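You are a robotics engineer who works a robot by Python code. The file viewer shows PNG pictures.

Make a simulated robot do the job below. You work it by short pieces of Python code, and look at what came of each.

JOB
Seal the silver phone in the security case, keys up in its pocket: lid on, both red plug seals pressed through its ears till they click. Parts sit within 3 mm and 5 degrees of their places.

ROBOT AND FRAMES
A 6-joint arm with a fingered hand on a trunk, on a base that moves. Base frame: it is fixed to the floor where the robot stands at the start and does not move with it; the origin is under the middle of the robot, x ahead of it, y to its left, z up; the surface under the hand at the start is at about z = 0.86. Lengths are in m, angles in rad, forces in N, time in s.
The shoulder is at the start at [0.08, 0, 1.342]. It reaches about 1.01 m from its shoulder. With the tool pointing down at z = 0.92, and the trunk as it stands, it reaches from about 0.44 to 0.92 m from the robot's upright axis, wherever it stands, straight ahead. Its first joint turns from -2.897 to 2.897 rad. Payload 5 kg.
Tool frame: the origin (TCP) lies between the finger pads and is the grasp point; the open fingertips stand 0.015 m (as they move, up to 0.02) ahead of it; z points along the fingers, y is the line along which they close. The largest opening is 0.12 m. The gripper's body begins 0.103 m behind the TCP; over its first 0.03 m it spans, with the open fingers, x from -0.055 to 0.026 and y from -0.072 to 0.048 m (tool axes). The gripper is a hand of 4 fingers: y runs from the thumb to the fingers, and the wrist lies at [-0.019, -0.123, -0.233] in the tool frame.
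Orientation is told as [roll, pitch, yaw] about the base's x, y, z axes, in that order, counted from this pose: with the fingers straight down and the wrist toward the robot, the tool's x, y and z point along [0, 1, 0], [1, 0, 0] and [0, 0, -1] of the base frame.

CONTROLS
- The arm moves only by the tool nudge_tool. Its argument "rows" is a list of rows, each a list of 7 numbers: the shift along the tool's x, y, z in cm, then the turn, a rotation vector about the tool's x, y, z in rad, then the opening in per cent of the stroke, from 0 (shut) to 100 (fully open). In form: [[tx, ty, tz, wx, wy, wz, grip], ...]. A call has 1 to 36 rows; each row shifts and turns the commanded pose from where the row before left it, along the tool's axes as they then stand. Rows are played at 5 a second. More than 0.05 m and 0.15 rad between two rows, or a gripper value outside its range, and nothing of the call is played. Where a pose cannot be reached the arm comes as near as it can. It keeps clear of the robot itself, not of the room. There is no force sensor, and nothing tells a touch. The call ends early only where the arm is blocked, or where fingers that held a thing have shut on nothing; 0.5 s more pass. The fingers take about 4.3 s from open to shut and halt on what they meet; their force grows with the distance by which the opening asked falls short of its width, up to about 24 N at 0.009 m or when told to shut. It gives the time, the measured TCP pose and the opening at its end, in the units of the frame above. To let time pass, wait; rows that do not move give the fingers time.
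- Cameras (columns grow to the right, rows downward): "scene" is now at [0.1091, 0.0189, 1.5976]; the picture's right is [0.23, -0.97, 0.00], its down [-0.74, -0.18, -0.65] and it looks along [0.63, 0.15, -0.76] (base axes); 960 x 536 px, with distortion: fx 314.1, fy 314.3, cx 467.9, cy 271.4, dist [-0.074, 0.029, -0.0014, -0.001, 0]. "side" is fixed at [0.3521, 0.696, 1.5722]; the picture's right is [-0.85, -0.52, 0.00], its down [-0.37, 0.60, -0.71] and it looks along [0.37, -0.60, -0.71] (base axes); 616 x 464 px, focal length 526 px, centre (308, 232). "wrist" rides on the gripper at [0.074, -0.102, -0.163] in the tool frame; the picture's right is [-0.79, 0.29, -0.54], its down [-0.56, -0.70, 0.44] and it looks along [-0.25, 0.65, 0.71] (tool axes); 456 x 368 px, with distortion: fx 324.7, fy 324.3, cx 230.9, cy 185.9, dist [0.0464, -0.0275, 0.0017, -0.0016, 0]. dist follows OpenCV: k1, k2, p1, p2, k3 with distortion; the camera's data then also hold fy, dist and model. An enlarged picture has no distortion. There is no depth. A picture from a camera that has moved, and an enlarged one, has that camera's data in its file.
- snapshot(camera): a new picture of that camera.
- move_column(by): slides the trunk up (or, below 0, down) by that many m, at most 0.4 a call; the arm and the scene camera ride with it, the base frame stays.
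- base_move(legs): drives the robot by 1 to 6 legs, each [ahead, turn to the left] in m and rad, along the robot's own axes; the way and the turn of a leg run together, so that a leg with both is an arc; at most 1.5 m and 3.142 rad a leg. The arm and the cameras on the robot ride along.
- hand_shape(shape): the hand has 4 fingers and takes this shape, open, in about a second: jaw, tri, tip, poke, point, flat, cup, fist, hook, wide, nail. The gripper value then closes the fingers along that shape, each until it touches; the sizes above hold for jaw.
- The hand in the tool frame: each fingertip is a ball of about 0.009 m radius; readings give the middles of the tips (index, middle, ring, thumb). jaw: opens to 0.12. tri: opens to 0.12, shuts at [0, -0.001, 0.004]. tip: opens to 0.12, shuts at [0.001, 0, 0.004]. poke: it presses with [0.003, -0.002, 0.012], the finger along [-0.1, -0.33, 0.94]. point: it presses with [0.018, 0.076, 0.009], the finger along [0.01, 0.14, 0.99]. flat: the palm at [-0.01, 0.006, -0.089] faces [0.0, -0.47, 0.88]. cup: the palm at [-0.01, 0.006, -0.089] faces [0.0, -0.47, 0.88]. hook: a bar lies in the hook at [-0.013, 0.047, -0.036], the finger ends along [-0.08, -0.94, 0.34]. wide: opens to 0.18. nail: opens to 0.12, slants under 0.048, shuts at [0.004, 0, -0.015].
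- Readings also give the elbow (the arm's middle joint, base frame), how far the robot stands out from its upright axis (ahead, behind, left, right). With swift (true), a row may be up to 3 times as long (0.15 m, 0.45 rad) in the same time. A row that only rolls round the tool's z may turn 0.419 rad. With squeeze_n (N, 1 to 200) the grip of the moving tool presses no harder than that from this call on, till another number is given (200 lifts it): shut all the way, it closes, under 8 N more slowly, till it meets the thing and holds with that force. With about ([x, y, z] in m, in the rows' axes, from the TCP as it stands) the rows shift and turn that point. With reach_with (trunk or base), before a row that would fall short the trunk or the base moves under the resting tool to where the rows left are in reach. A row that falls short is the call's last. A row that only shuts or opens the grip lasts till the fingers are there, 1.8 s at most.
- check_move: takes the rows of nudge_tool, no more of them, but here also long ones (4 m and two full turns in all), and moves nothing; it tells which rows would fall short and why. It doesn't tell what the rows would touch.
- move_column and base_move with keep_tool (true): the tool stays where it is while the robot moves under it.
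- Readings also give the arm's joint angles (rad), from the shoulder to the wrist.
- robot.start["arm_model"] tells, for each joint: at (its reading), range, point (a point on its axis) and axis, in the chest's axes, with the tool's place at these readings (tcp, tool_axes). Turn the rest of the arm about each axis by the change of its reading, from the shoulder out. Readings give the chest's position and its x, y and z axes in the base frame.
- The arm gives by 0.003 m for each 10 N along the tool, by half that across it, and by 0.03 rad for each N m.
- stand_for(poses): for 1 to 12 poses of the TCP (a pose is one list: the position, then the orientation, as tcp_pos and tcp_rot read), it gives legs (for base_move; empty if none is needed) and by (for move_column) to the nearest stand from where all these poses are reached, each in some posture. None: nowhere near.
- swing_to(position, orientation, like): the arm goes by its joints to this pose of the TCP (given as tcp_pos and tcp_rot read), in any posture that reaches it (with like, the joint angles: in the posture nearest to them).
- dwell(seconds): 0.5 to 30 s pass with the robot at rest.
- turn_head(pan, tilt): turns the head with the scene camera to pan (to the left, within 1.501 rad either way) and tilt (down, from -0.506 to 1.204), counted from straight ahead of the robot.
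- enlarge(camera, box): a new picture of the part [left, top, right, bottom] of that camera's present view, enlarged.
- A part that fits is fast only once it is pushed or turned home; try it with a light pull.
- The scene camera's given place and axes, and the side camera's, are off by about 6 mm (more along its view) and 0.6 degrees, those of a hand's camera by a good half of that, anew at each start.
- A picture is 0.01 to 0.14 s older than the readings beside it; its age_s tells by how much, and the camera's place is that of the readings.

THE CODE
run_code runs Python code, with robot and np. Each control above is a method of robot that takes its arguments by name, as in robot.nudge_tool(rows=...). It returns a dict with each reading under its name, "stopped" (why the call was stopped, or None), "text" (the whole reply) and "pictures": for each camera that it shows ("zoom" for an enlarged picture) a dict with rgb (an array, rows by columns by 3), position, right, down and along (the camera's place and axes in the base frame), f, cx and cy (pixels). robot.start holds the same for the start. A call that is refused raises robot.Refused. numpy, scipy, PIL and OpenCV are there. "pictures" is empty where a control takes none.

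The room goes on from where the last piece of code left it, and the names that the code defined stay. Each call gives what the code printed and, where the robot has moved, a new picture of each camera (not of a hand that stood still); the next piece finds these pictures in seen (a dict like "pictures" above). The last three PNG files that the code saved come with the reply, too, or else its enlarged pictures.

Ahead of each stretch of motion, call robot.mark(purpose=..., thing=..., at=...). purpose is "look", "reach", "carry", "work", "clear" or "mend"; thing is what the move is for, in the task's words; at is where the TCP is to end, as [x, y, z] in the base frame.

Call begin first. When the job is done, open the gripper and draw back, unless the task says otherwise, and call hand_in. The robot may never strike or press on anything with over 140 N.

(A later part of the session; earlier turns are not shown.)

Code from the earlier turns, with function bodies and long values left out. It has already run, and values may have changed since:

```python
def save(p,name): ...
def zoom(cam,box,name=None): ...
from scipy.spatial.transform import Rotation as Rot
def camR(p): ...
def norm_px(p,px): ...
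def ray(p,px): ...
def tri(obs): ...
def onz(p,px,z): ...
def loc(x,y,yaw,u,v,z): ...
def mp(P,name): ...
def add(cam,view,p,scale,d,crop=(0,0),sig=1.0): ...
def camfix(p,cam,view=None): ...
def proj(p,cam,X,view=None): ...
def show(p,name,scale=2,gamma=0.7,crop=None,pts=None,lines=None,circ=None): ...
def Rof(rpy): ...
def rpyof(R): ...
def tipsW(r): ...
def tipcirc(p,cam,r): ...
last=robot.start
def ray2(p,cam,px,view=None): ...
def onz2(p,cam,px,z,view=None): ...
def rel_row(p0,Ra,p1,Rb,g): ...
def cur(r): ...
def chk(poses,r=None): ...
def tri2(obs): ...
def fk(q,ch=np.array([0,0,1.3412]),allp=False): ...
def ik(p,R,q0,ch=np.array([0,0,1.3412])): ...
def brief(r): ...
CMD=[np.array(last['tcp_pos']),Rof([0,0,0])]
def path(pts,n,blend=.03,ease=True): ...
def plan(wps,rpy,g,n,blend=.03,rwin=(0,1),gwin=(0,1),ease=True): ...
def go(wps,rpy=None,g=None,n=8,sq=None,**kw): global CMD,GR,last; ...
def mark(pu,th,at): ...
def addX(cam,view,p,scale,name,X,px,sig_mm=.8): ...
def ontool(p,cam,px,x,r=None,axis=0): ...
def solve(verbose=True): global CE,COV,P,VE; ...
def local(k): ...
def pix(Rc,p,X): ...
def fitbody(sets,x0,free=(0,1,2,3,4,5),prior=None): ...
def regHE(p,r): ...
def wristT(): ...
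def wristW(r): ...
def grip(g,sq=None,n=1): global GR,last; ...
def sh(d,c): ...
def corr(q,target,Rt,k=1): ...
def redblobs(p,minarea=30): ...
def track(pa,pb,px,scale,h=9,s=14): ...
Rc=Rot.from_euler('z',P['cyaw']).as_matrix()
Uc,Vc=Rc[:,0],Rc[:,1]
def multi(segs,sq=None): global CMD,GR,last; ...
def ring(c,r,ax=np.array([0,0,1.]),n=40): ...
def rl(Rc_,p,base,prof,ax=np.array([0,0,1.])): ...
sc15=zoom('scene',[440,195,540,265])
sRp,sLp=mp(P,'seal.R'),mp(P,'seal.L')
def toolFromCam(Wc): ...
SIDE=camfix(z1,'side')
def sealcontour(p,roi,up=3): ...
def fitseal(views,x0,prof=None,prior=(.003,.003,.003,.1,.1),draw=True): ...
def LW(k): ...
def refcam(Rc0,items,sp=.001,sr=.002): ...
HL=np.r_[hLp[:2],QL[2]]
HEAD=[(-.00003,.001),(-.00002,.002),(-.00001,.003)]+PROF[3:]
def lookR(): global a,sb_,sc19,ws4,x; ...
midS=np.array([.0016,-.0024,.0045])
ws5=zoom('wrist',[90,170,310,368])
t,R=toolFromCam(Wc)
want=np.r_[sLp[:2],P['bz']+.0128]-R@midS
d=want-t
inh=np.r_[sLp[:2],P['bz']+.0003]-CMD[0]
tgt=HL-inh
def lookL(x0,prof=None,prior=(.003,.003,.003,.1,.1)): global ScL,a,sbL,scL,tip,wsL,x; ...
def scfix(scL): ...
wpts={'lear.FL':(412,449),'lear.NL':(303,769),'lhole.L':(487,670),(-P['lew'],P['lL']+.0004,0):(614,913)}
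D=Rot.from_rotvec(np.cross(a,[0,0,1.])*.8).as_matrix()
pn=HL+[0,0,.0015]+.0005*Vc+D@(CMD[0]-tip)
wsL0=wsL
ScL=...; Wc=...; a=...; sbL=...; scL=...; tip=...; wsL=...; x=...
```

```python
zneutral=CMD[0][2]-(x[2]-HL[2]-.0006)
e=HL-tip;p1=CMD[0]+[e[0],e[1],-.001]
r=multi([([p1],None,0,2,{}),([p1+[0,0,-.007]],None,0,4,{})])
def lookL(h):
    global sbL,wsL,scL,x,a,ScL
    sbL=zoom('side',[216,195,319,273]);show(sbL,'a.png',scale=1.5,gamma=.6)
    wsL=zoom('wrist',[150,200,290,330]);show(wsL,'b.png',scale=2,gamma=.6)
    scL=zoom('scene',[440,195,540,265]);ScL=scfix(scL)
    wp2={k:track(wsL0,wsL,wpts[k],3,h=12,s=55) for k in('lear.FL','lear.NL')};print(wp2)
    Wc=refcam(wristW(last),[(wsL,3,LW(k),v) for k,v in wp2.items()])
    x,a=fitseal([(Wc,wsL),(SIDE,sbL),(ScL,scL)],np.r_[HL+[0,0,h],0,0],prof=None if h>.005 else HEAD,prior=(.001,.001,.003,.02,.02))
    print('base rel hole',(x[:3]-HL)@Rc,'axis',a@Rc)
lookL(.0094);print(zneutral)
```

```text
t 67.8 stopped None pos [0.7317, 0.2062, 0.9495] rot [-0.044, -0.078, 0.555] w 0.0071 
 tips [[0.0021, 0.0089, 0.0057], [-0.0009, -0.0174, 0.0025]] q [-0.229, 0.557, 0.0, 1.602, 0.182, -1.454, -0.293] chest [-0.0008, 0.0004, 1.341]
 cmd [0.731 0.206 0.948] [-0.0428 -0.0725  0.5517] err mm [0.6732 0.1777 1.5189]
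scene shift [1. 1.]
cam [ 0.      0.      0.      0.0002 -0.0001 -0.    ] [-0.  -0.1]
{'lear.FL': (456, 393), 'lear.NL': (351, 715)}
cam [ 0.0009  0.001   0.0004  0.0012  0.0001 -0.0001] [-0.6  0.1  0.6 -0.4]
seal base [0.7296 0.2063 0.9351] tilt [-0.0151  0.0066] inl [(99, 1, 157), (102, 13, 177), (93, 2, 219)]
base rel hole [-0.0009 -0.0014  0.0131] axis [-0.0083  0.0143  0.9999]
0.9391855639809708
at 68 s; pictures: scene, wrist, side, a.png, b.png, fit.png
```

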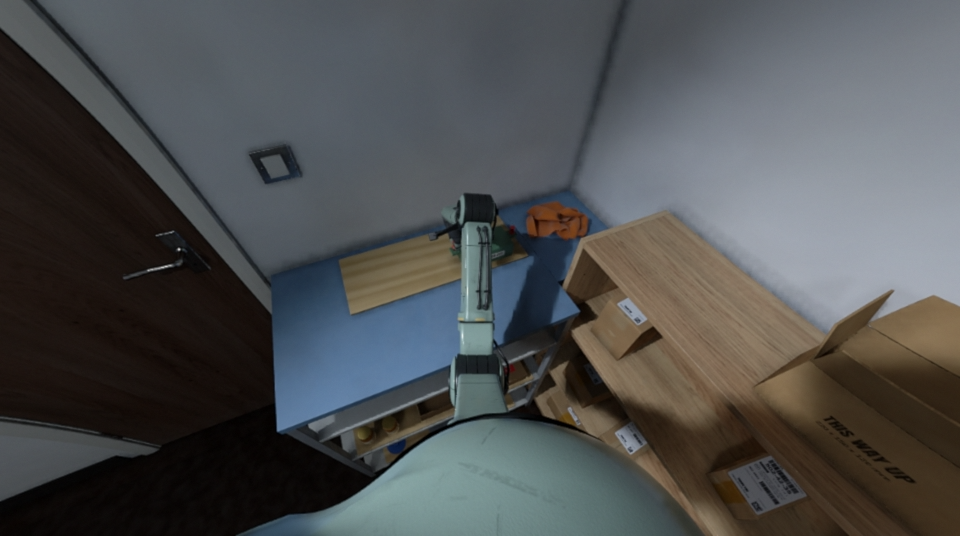

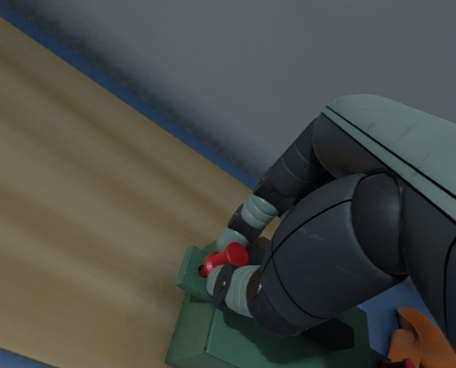

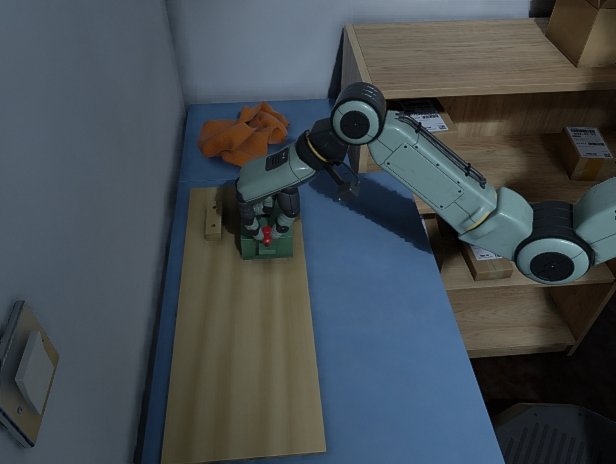

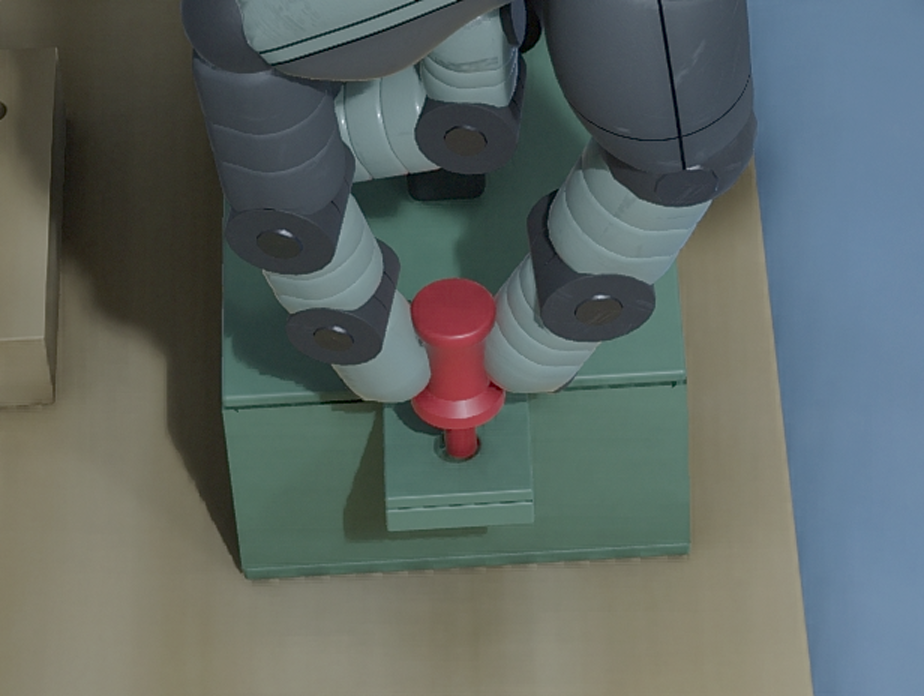

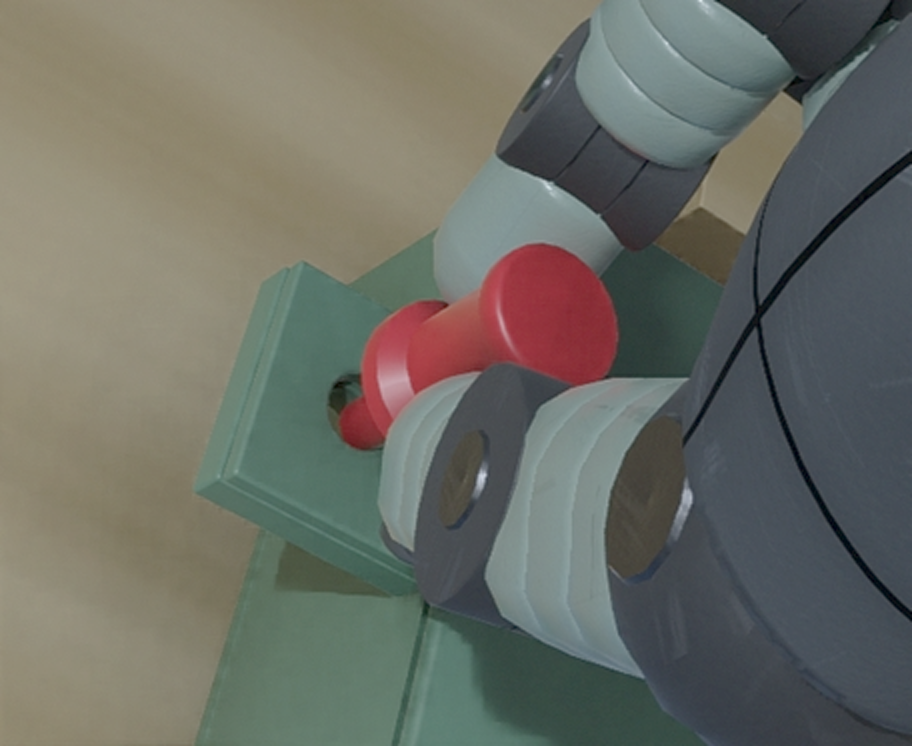

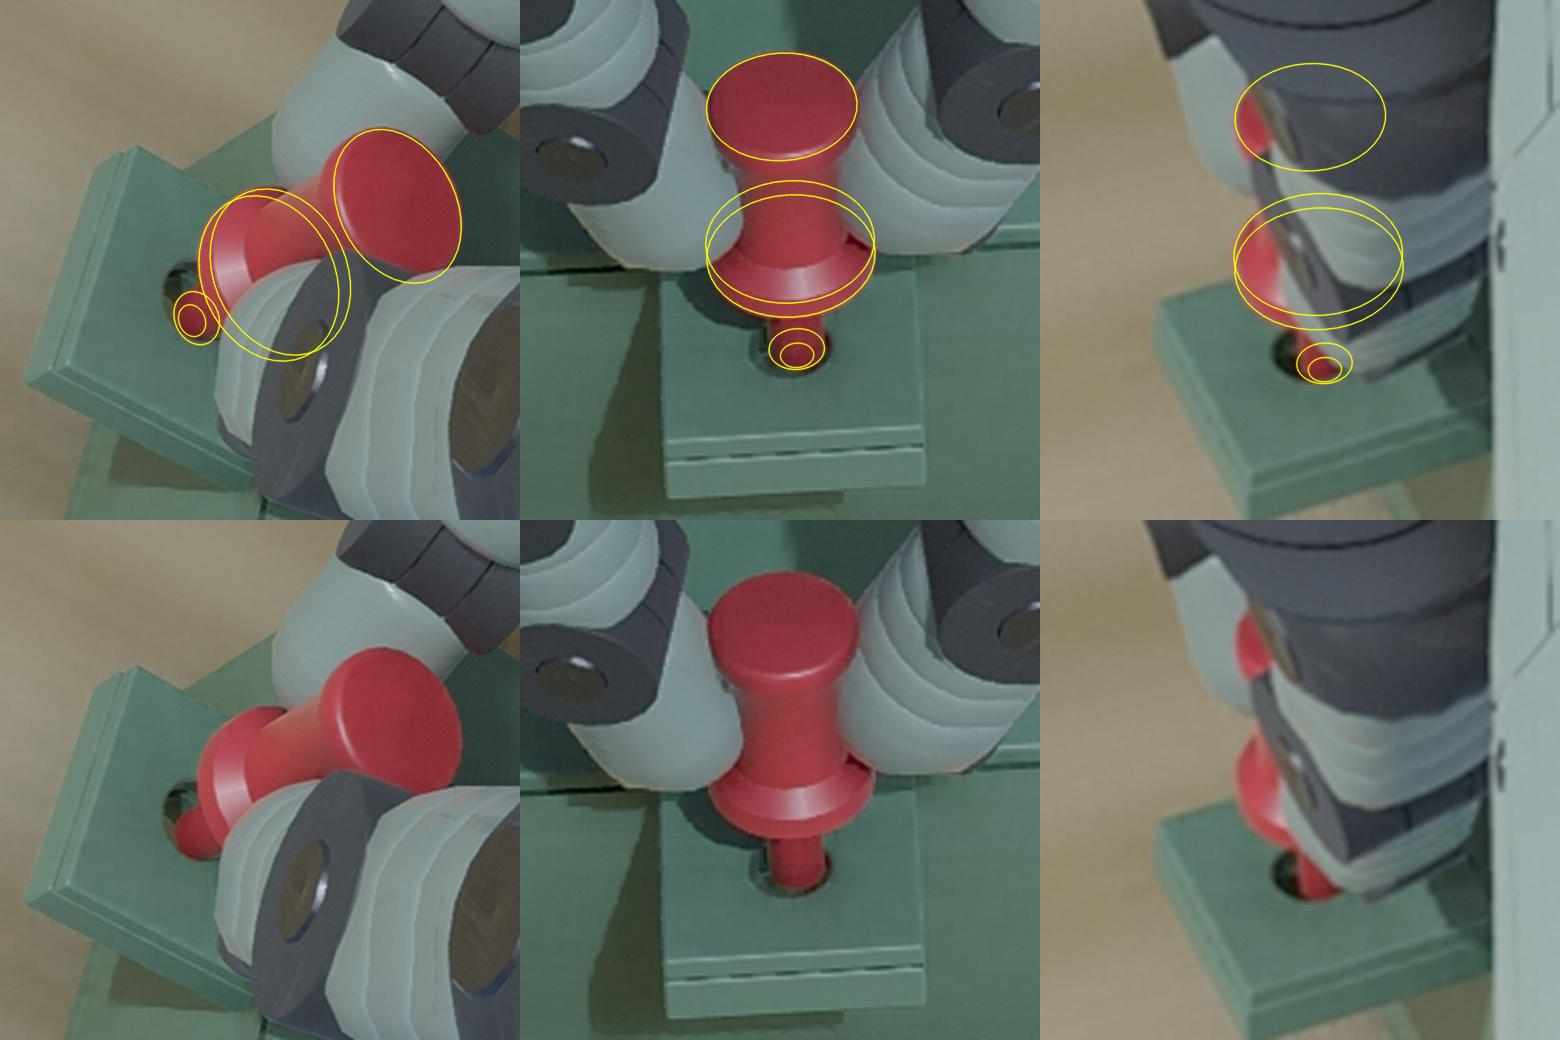

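```python
mark('mend','red plug seal',CMD[0]+[0,0,.0042])
p1=CMD[0]+[0,0,.0042]
r=go([p1,p1+.0006*Uc+.0013*Vc],None,0,n=4,blend=.001)
lookL(.0135);print('tip',(x[:3]-.0158*a-HL)@Rc)
```

```text
t 68.7 stopped None pos [0.7327, 0.2068, 0.9493] rot [-0.045, -0.073, 0.552] w 0.007 
 tips [[0.0021, 0.0089, 0.0057], [-0.0009, -0.0174, 0.0025]] q [-0.23, 0.559, 0.0, 1.604, 0.18, -1.461, -0.291] chest [0.0007, 0.0012, 1.341]
 cmd [0.7307 0.2074 0.9522] [-0.0428 -0.0725  0.5517] err mm [ 1.9547 -0.6262 -2.8811]
scene shift [0.5 0.5]
cam [ 0.      0.      0.      0.0001 -0.      0.    ] [-0. -0.]
{'lear.FL': (459, 400), 'lear.NL': (354, 722)}
cam [ 0.0004  0.001   0.0003  0.001  -0.0002 -0.0001] [-0.6 -0.3  0.5  0. ]
seal base [0.7294 0.2067 0.935 ] tilt [-0.0253  0.0311] inl [(93, 4, 171), (99, 13, 174), (101, 2, 215)]
base rel hole [-0.0008 -0.0009  0.013 ] axis [-0.0021  0.04    0.9992]
tip [-0.0008 -0.0015 -0.0028]
at 69 s; pictures: scene, wrist, side, a.png, b.png, fit.png
```

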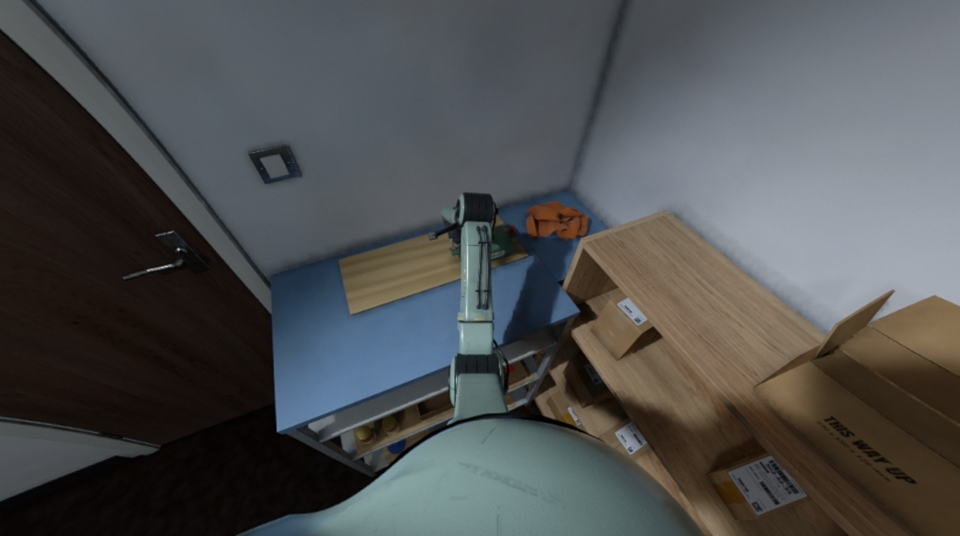

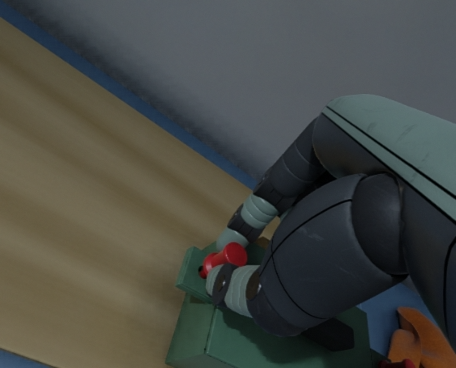

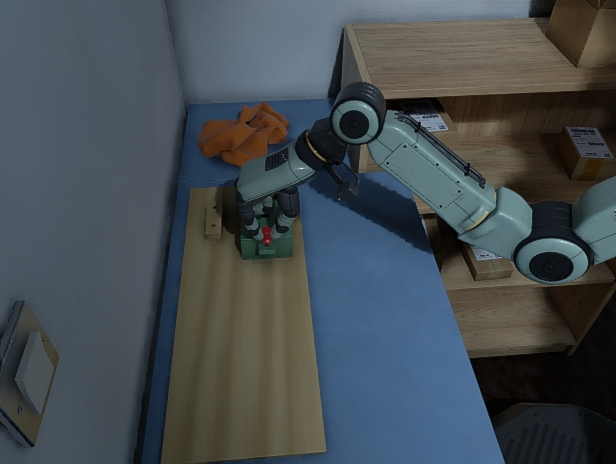

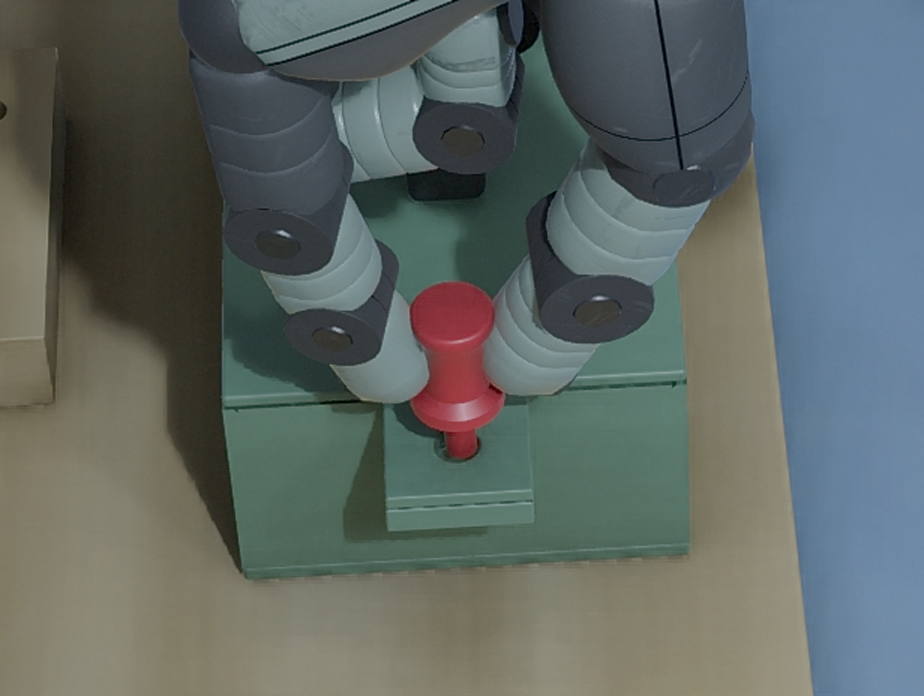

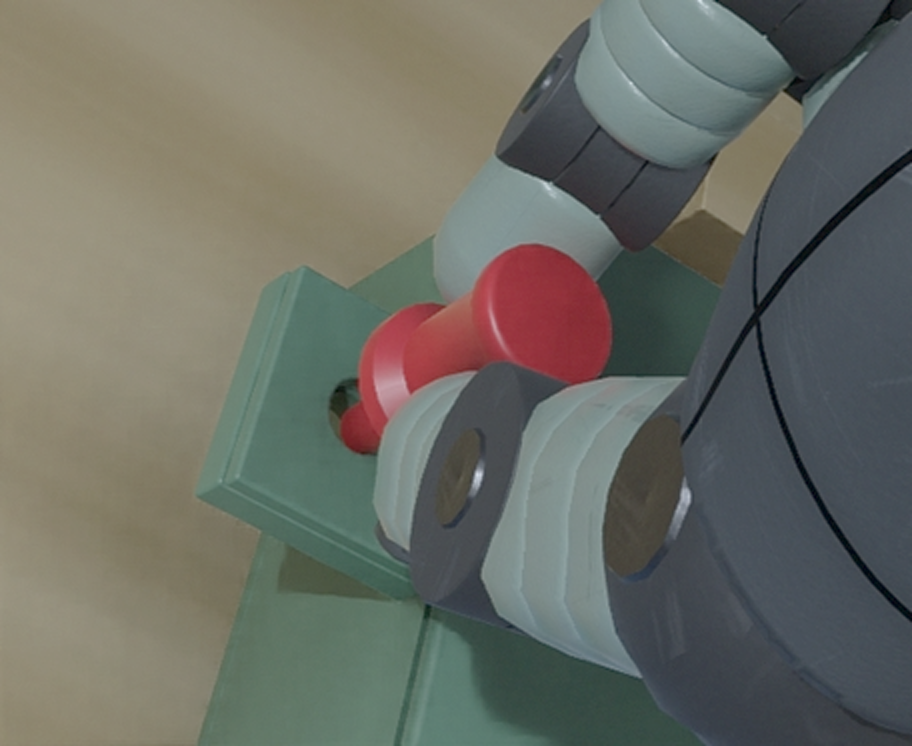

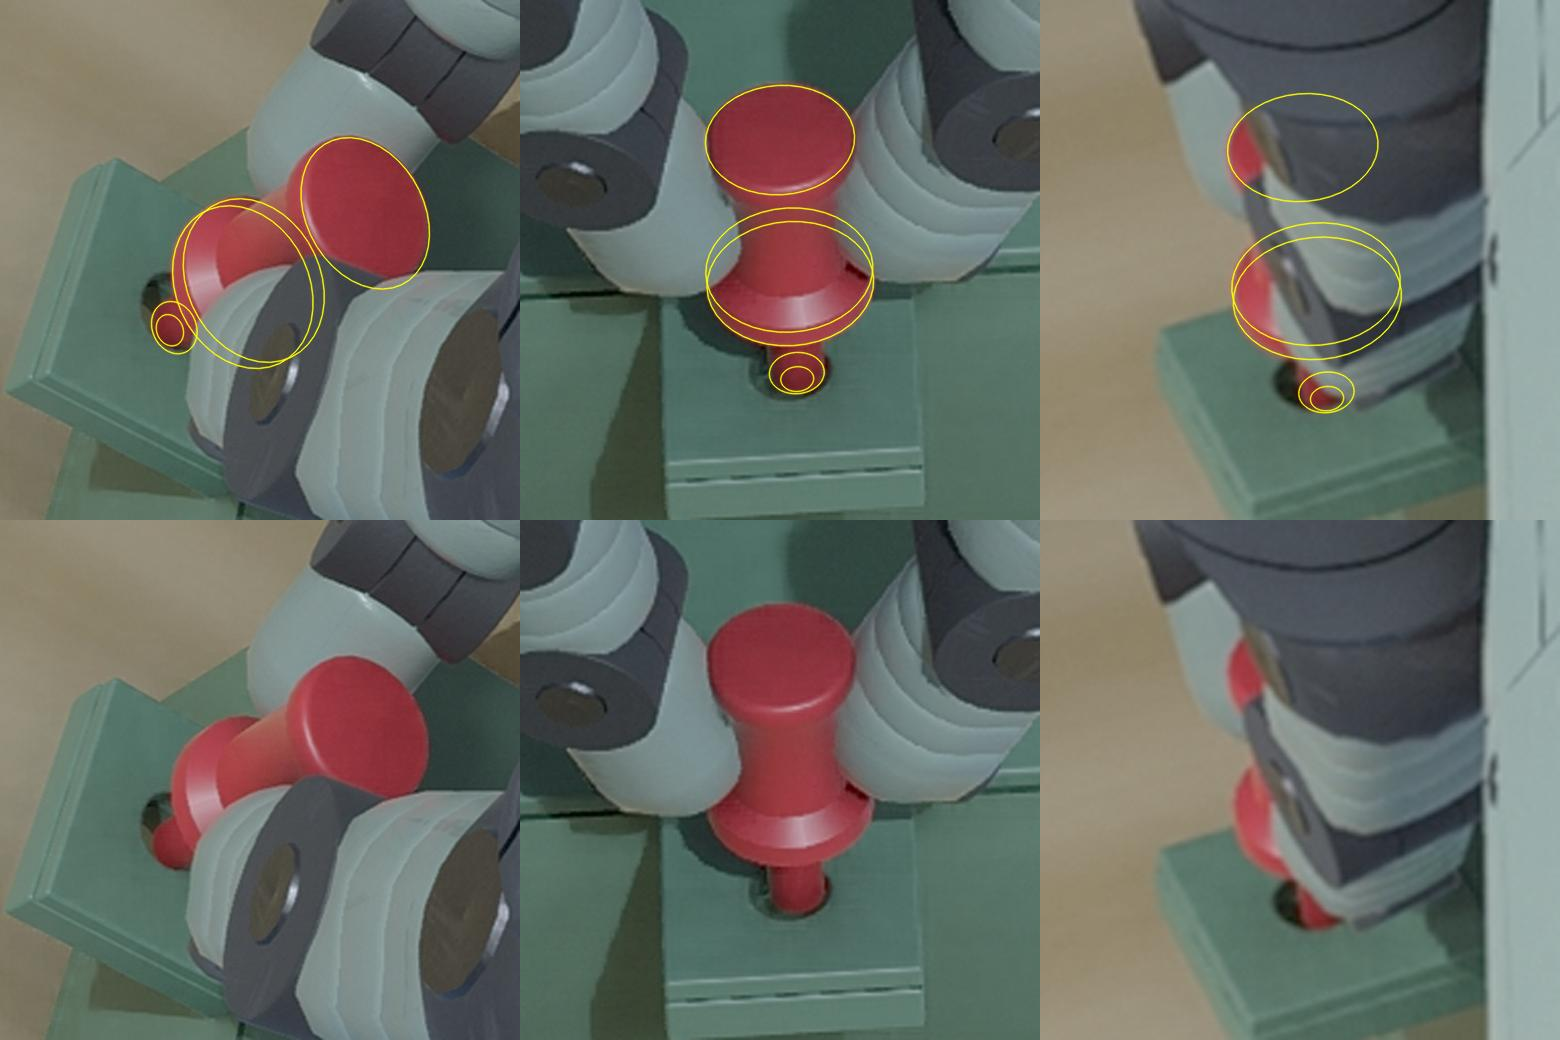

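```python
p_old=wsL['position'].copy()
lookL(.0135);print('tip',(x[:3]-.0158*a-HL)@Rc, wsL['position']-p_old);print(last['text'])
```

```text
scene shift [0.5 0.5]
cam [ 0.      0.      0.      0.0001 -0.      0.    ] [-0. -0.]
{'lear.FL': (459, 400), 'lear.NL': (354, 722)}
cam [ 0.0004  0.001   0.0003  0.001  -0.0002 -0.0001] [-0.6 -0.3  0.5  0. ]
seal base [0.7294 0.2067 0.935 ] tilt [-0.0253  0.0306] inl [(81, 4, 151), (100, 13, 175), (100, 1, 215)]
base rel hole [-0.0008 -0.0009  0.013 ] axis [-0.0024  0.0396  0.9992]
tip [-0.0007 -0.0015 -0.0028] [0. 0. 0.]
t: 68.7
tcp_pos: [0.7327, 0.2068, 0.9493]
tcp_rot: [-0.045, -0.073, 0.552]
width: 0.007
shape: tip
fingertips: [[0.0021, 0.0089, 0.0057], [-0.0104, -0.0032, -0.0698], [-0.033, -0.0051, -0.0775], [-0.0009, -0.0174, 0.0025]]
joint angles: [-0.23, 0.559, 0.0, 1.604, 0.18, -1.461, -0.291]
elbow: [0.3221, 0.0578, 1.0162]
joints allow a turn about the tool's z of: [2.443, -1.571]
trunk travel left (down, up): [-0.621, 0.219]
robot x, y, heading: [-0.0013, -0.0009, 0.001]
stands out: [0.788, 0.296, 0.338, 0.338]
chest position: [0.0007, 0.0012, 1.341]
chest axes: [[1.0, -0.0001, 0.0], [0.0001, 1.0, 0.0], [0.0, 0.0, 1.0]]
head pan, tilt: [0.234, 0.867]
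at 69 s; pictures: a.png, b.png, fit.png
```

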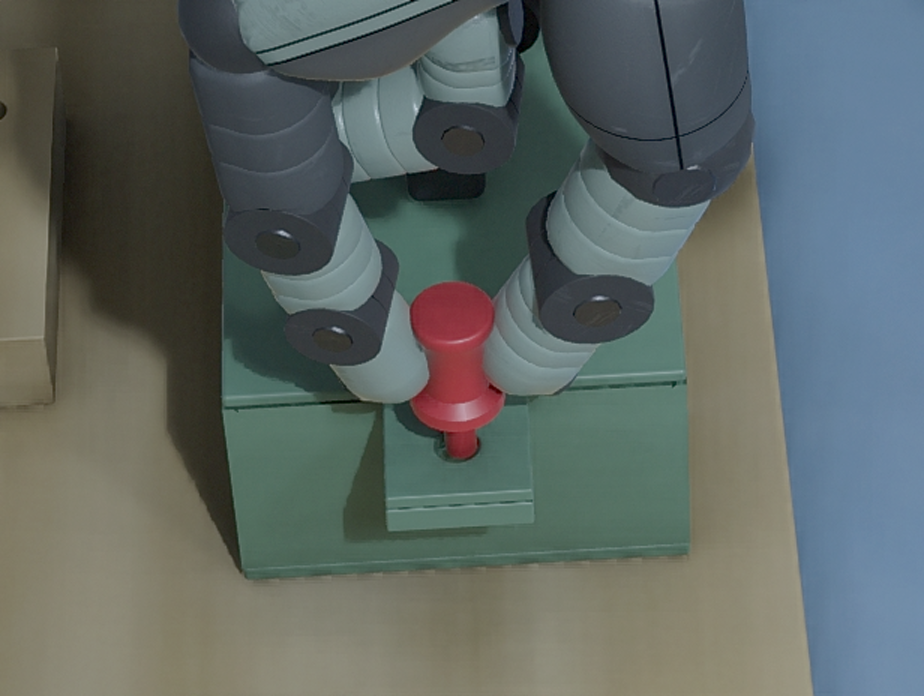

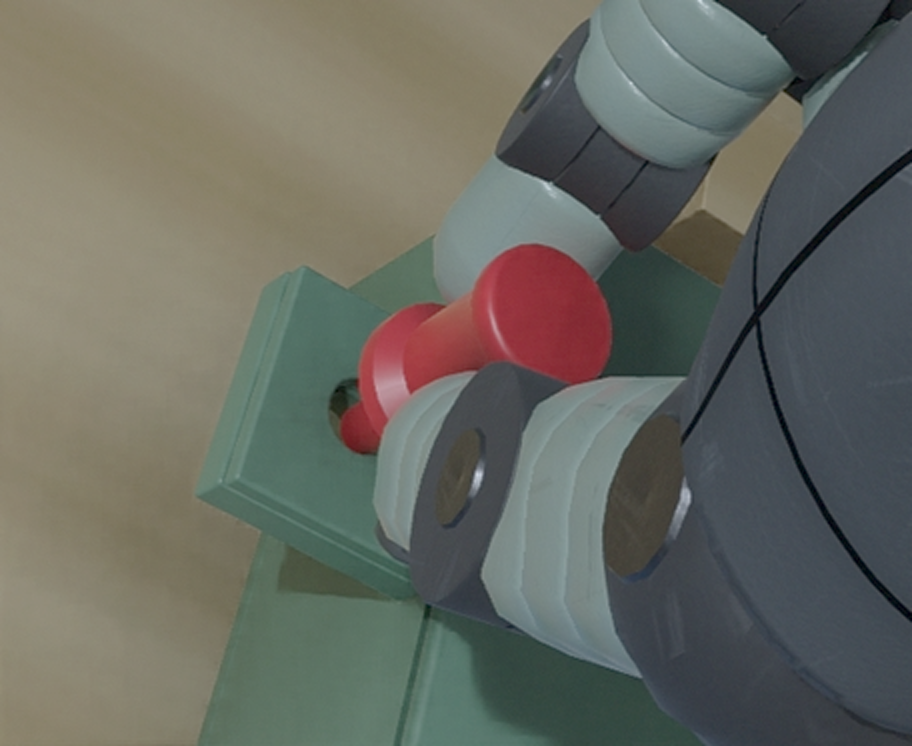

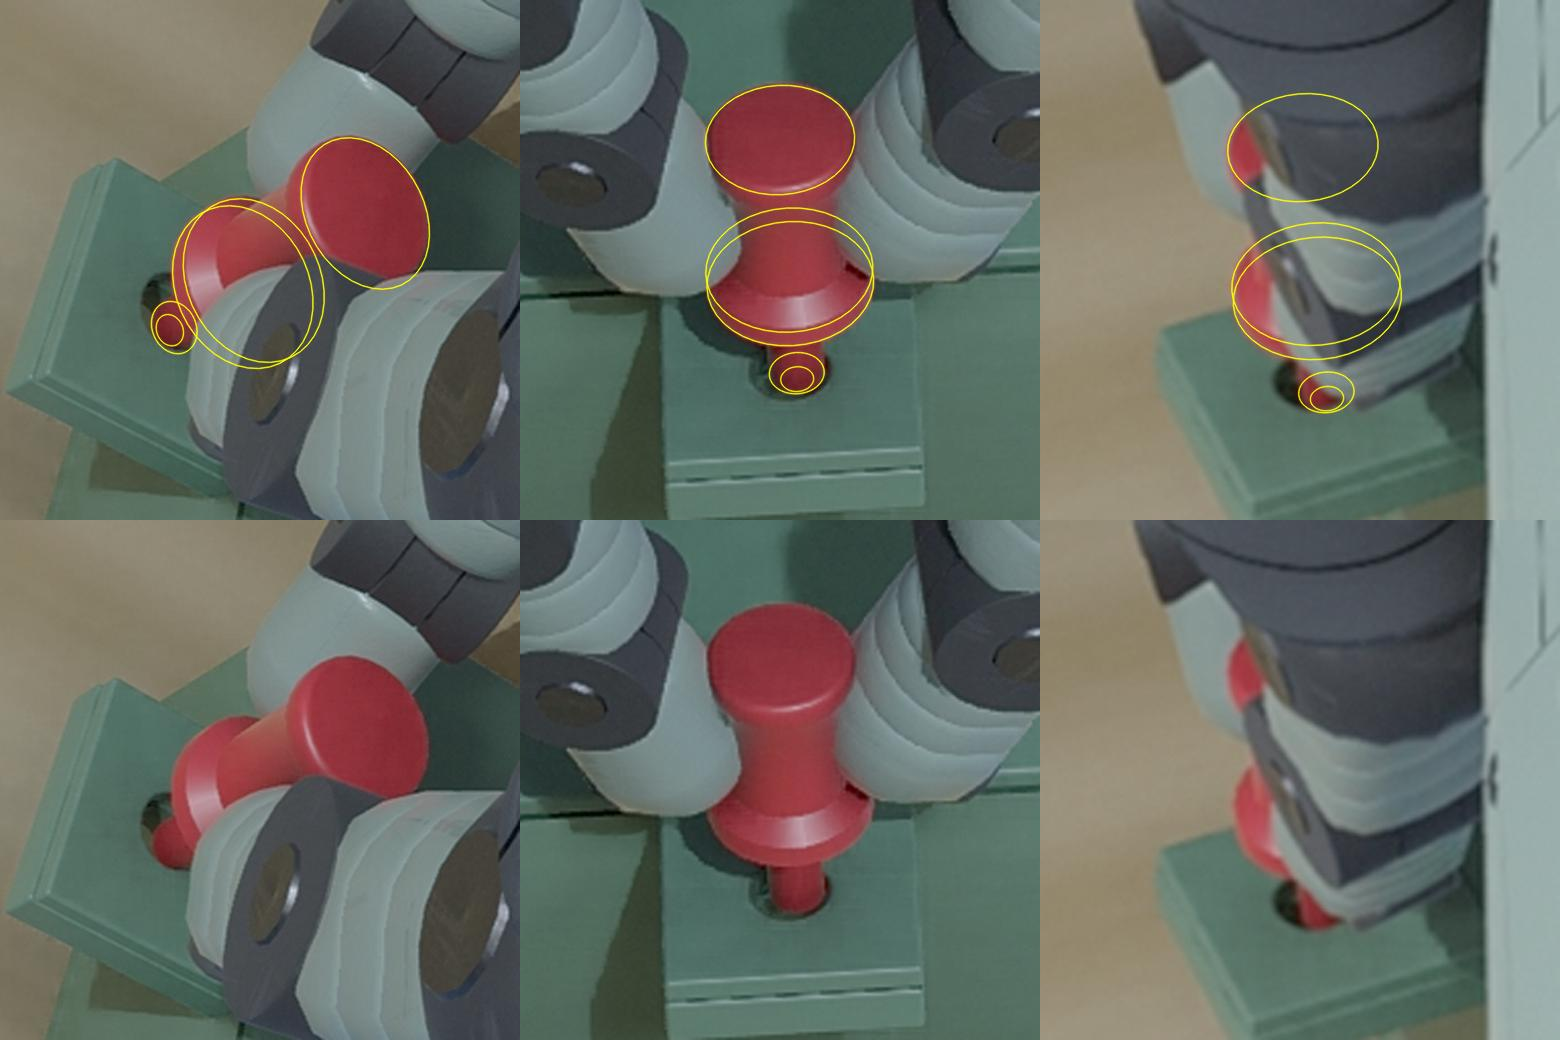

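```python
tip=x[:3]-.0158*a
D=Rot.from_rotvec(np.cross(a,[0,0,1.])*.7).as_matrix()
pn=np.r_[HL[:2],tip[2]+.0025]+D@(CMD[0]-tip);print((pn-CMD[0])@Rc)
mark('mend','red plug seal',pn)
r=multi([([CMD[0]+[0,0,.0025]],None,0,2,{}),([pn],D@CMD[1],0,3,{})])
lookL(.0148);print('tip',(x[:3]-.0158*a-HL)@Rc)
```

```text
[0.0008 0.0006 0.0025]
t 70.0 stopped None pos [0.7325, 0.2083, 0.9539] rot [-0.016, -0.075, 0.552] w 0.007 
 tips [[0.0021, 0.0089, 0.0057], [-0.0009, -0.0174, 0.0025]] q [-0.22, 0.567, 0.0, 1.6, 0.204, -1.471, -0.283] chest [0.0007, 0.001, 1.3411]
 cmd [0.731  0.2084 0.9547] [-0.0152 -0.0686  0.5498] err mm [ 1.4611 -0.0829 -0.7768]
scene shift [0.5 0. ]
cam [ 0.  0.  0.  0. -0. -0.] [-0. -0.]
{'lear.FL': (446, 428), 'lear.NL': (342, 749)}
cam [ 0.0001  0.0002 -0.0001  0.0001 -0.0002 -0.0001] [-0.5  0.2  0.5 -0.3]
seal base [0.7288 0.2078 0.9384] tilt [0.0088 0.0009] inl [(89, 2, 154), (110, 6, 179), (83, 2, 167)]
base rel hole [-0.0006  0.0003  0.0164] axis [ 0.0076 -0.0045  1.    ]
tip [-0.0007  0.0004  0.0006]
at 70 s; pictures: scene, wrist, side, a.png, b.png, fit.png
```

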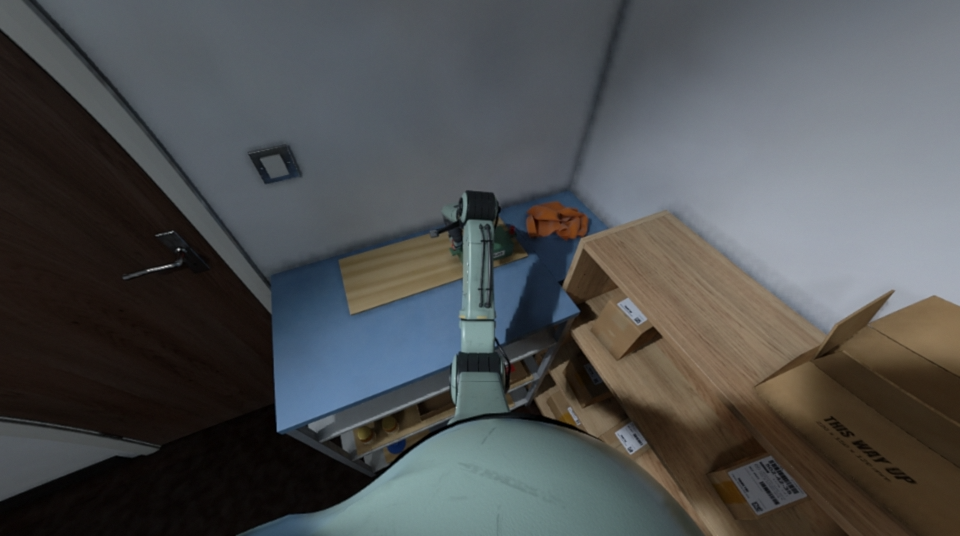

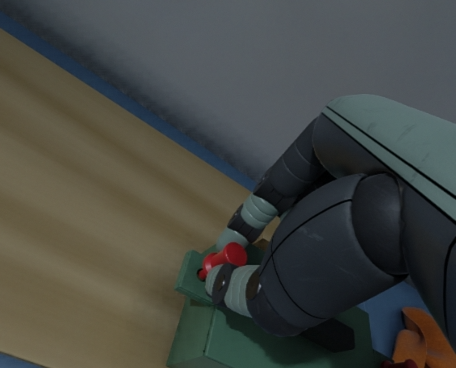

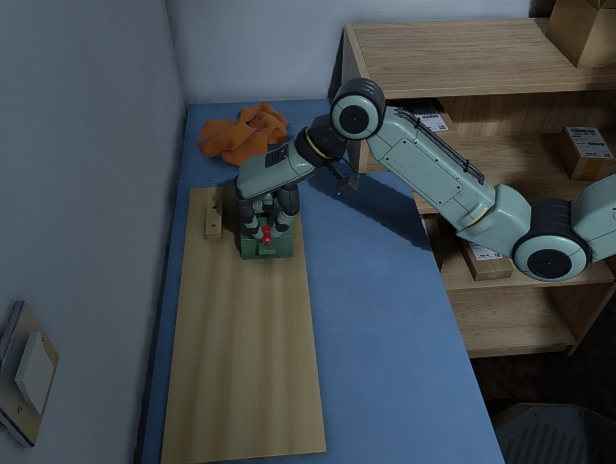

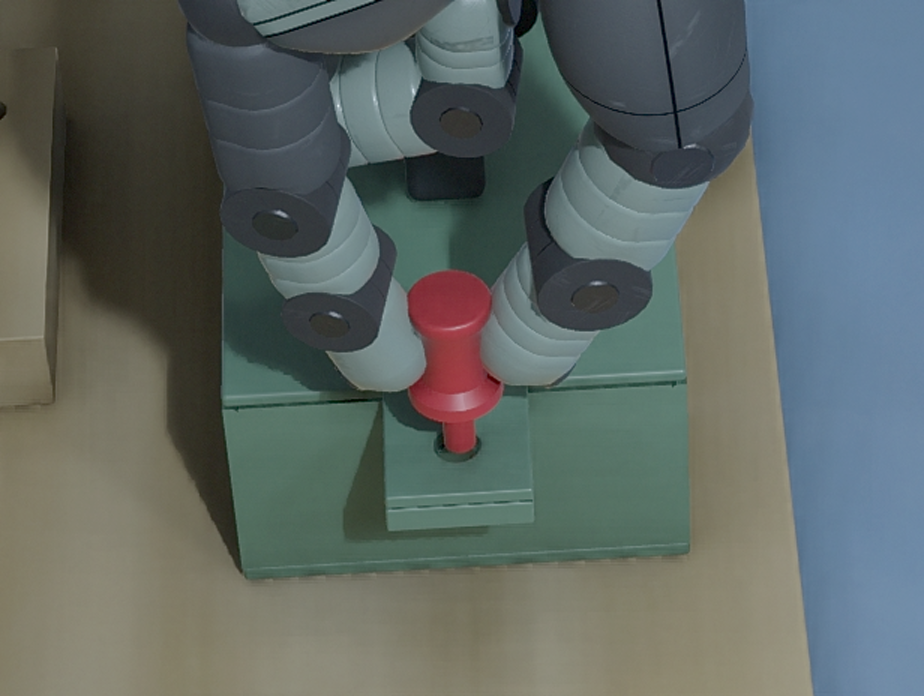

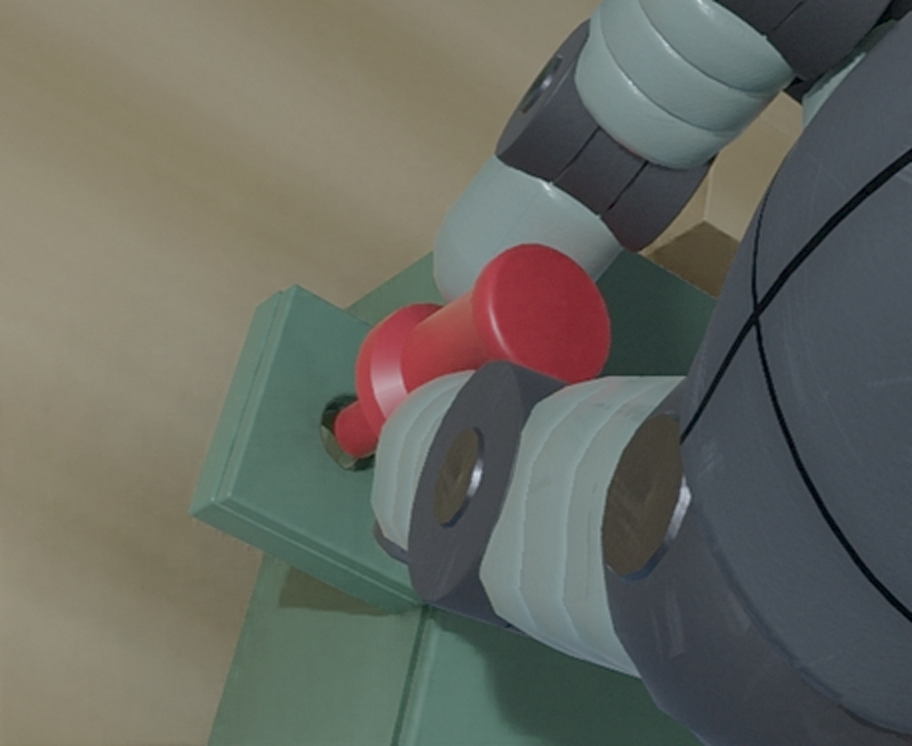

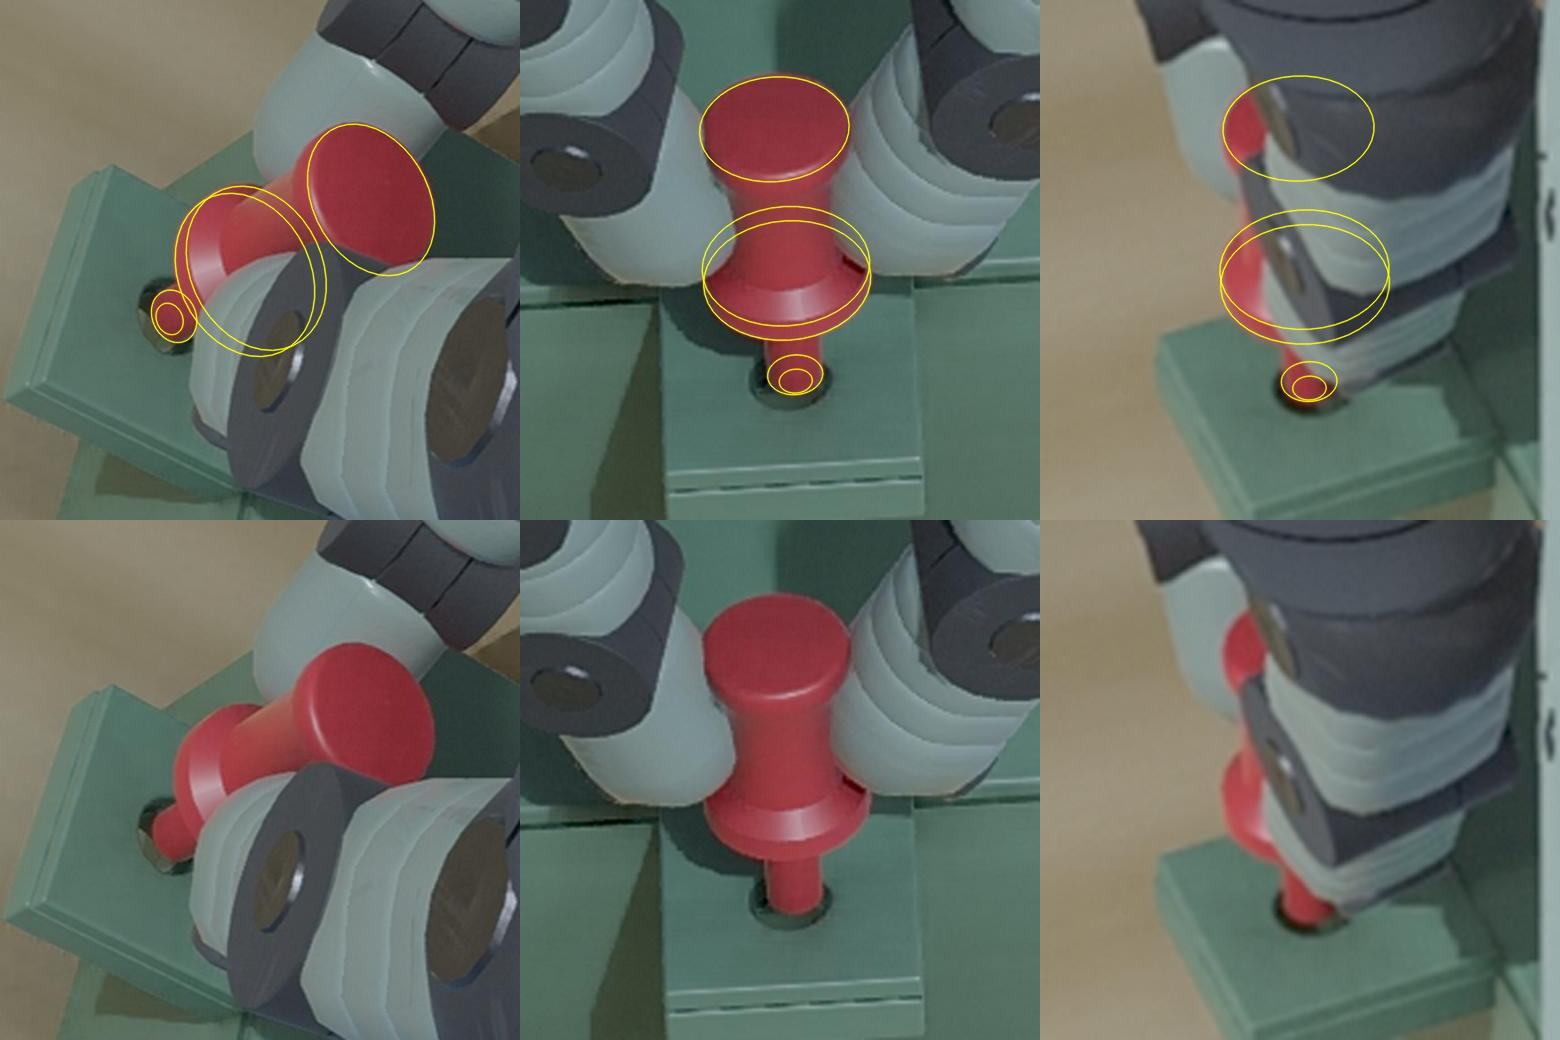

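```python
zneutral=CMD[0][2]-(x[2]-HL[2]-.0006)
mark('carry','red plug seal',np.r_[CMD[0][:2],zneutral])
p1=CMD[0]+.0007*Uc-.0002*Vc+[0,0,-.001]
r=multi([([p1],None,0,2,{}),([p1+[0,0,-.0055]],None,0,4,{})])
lookL(.01);print('tip',(x[:3]-.0158*a-HL)@Rc,zneutral)
```

```text
t 71.8 stopped None pos [0.7337, 0.2077, 0.9451] rot [-0.013, -0.068, 0.552] w 0.0074 
 tips [[0.0022, 0.0104, 0.0047], [-0.0001, -0.0172, 0.003]] q [-0.222, 0.565, 0.0, 1.58, 0.204, -1.459, -0.284] chest [0.0009, 0.0012, 1.341]
 cmd [0.7317 0.2086 0.9482] [-0.0152 -0.0686  0.5498] err mm [ 1.9778 -0.9339 -3.0768]
scene shift [0.  0.5]
cam [ 0.     -0.      0.      0.0001  0.      0.    ] [ 0. -0.]
{'lear.FL': (494, 399), 'lear.NL': (390, 727)}
cam [ 0.0002  0.0011  0.      0.0009 -0.0005  0.    ] [-0.5 -0.1  0.4 -0.2]
seal base [0.7295 0.209  0.9298] tilt [-0.0039 -0.0023] inl [(83, 3, 155), (82, 15, 160), (83, 0, 175)]
base rel hole [0.0007 0.0009 0.0077] axis [-0.0045  0.0005  1.    ]
tip [ 0.0007  0.0009 -0.0081] 0.9389112318552834
at 72 s; pictures: scene, wrist, side, a.png, b.png, fit.png
```

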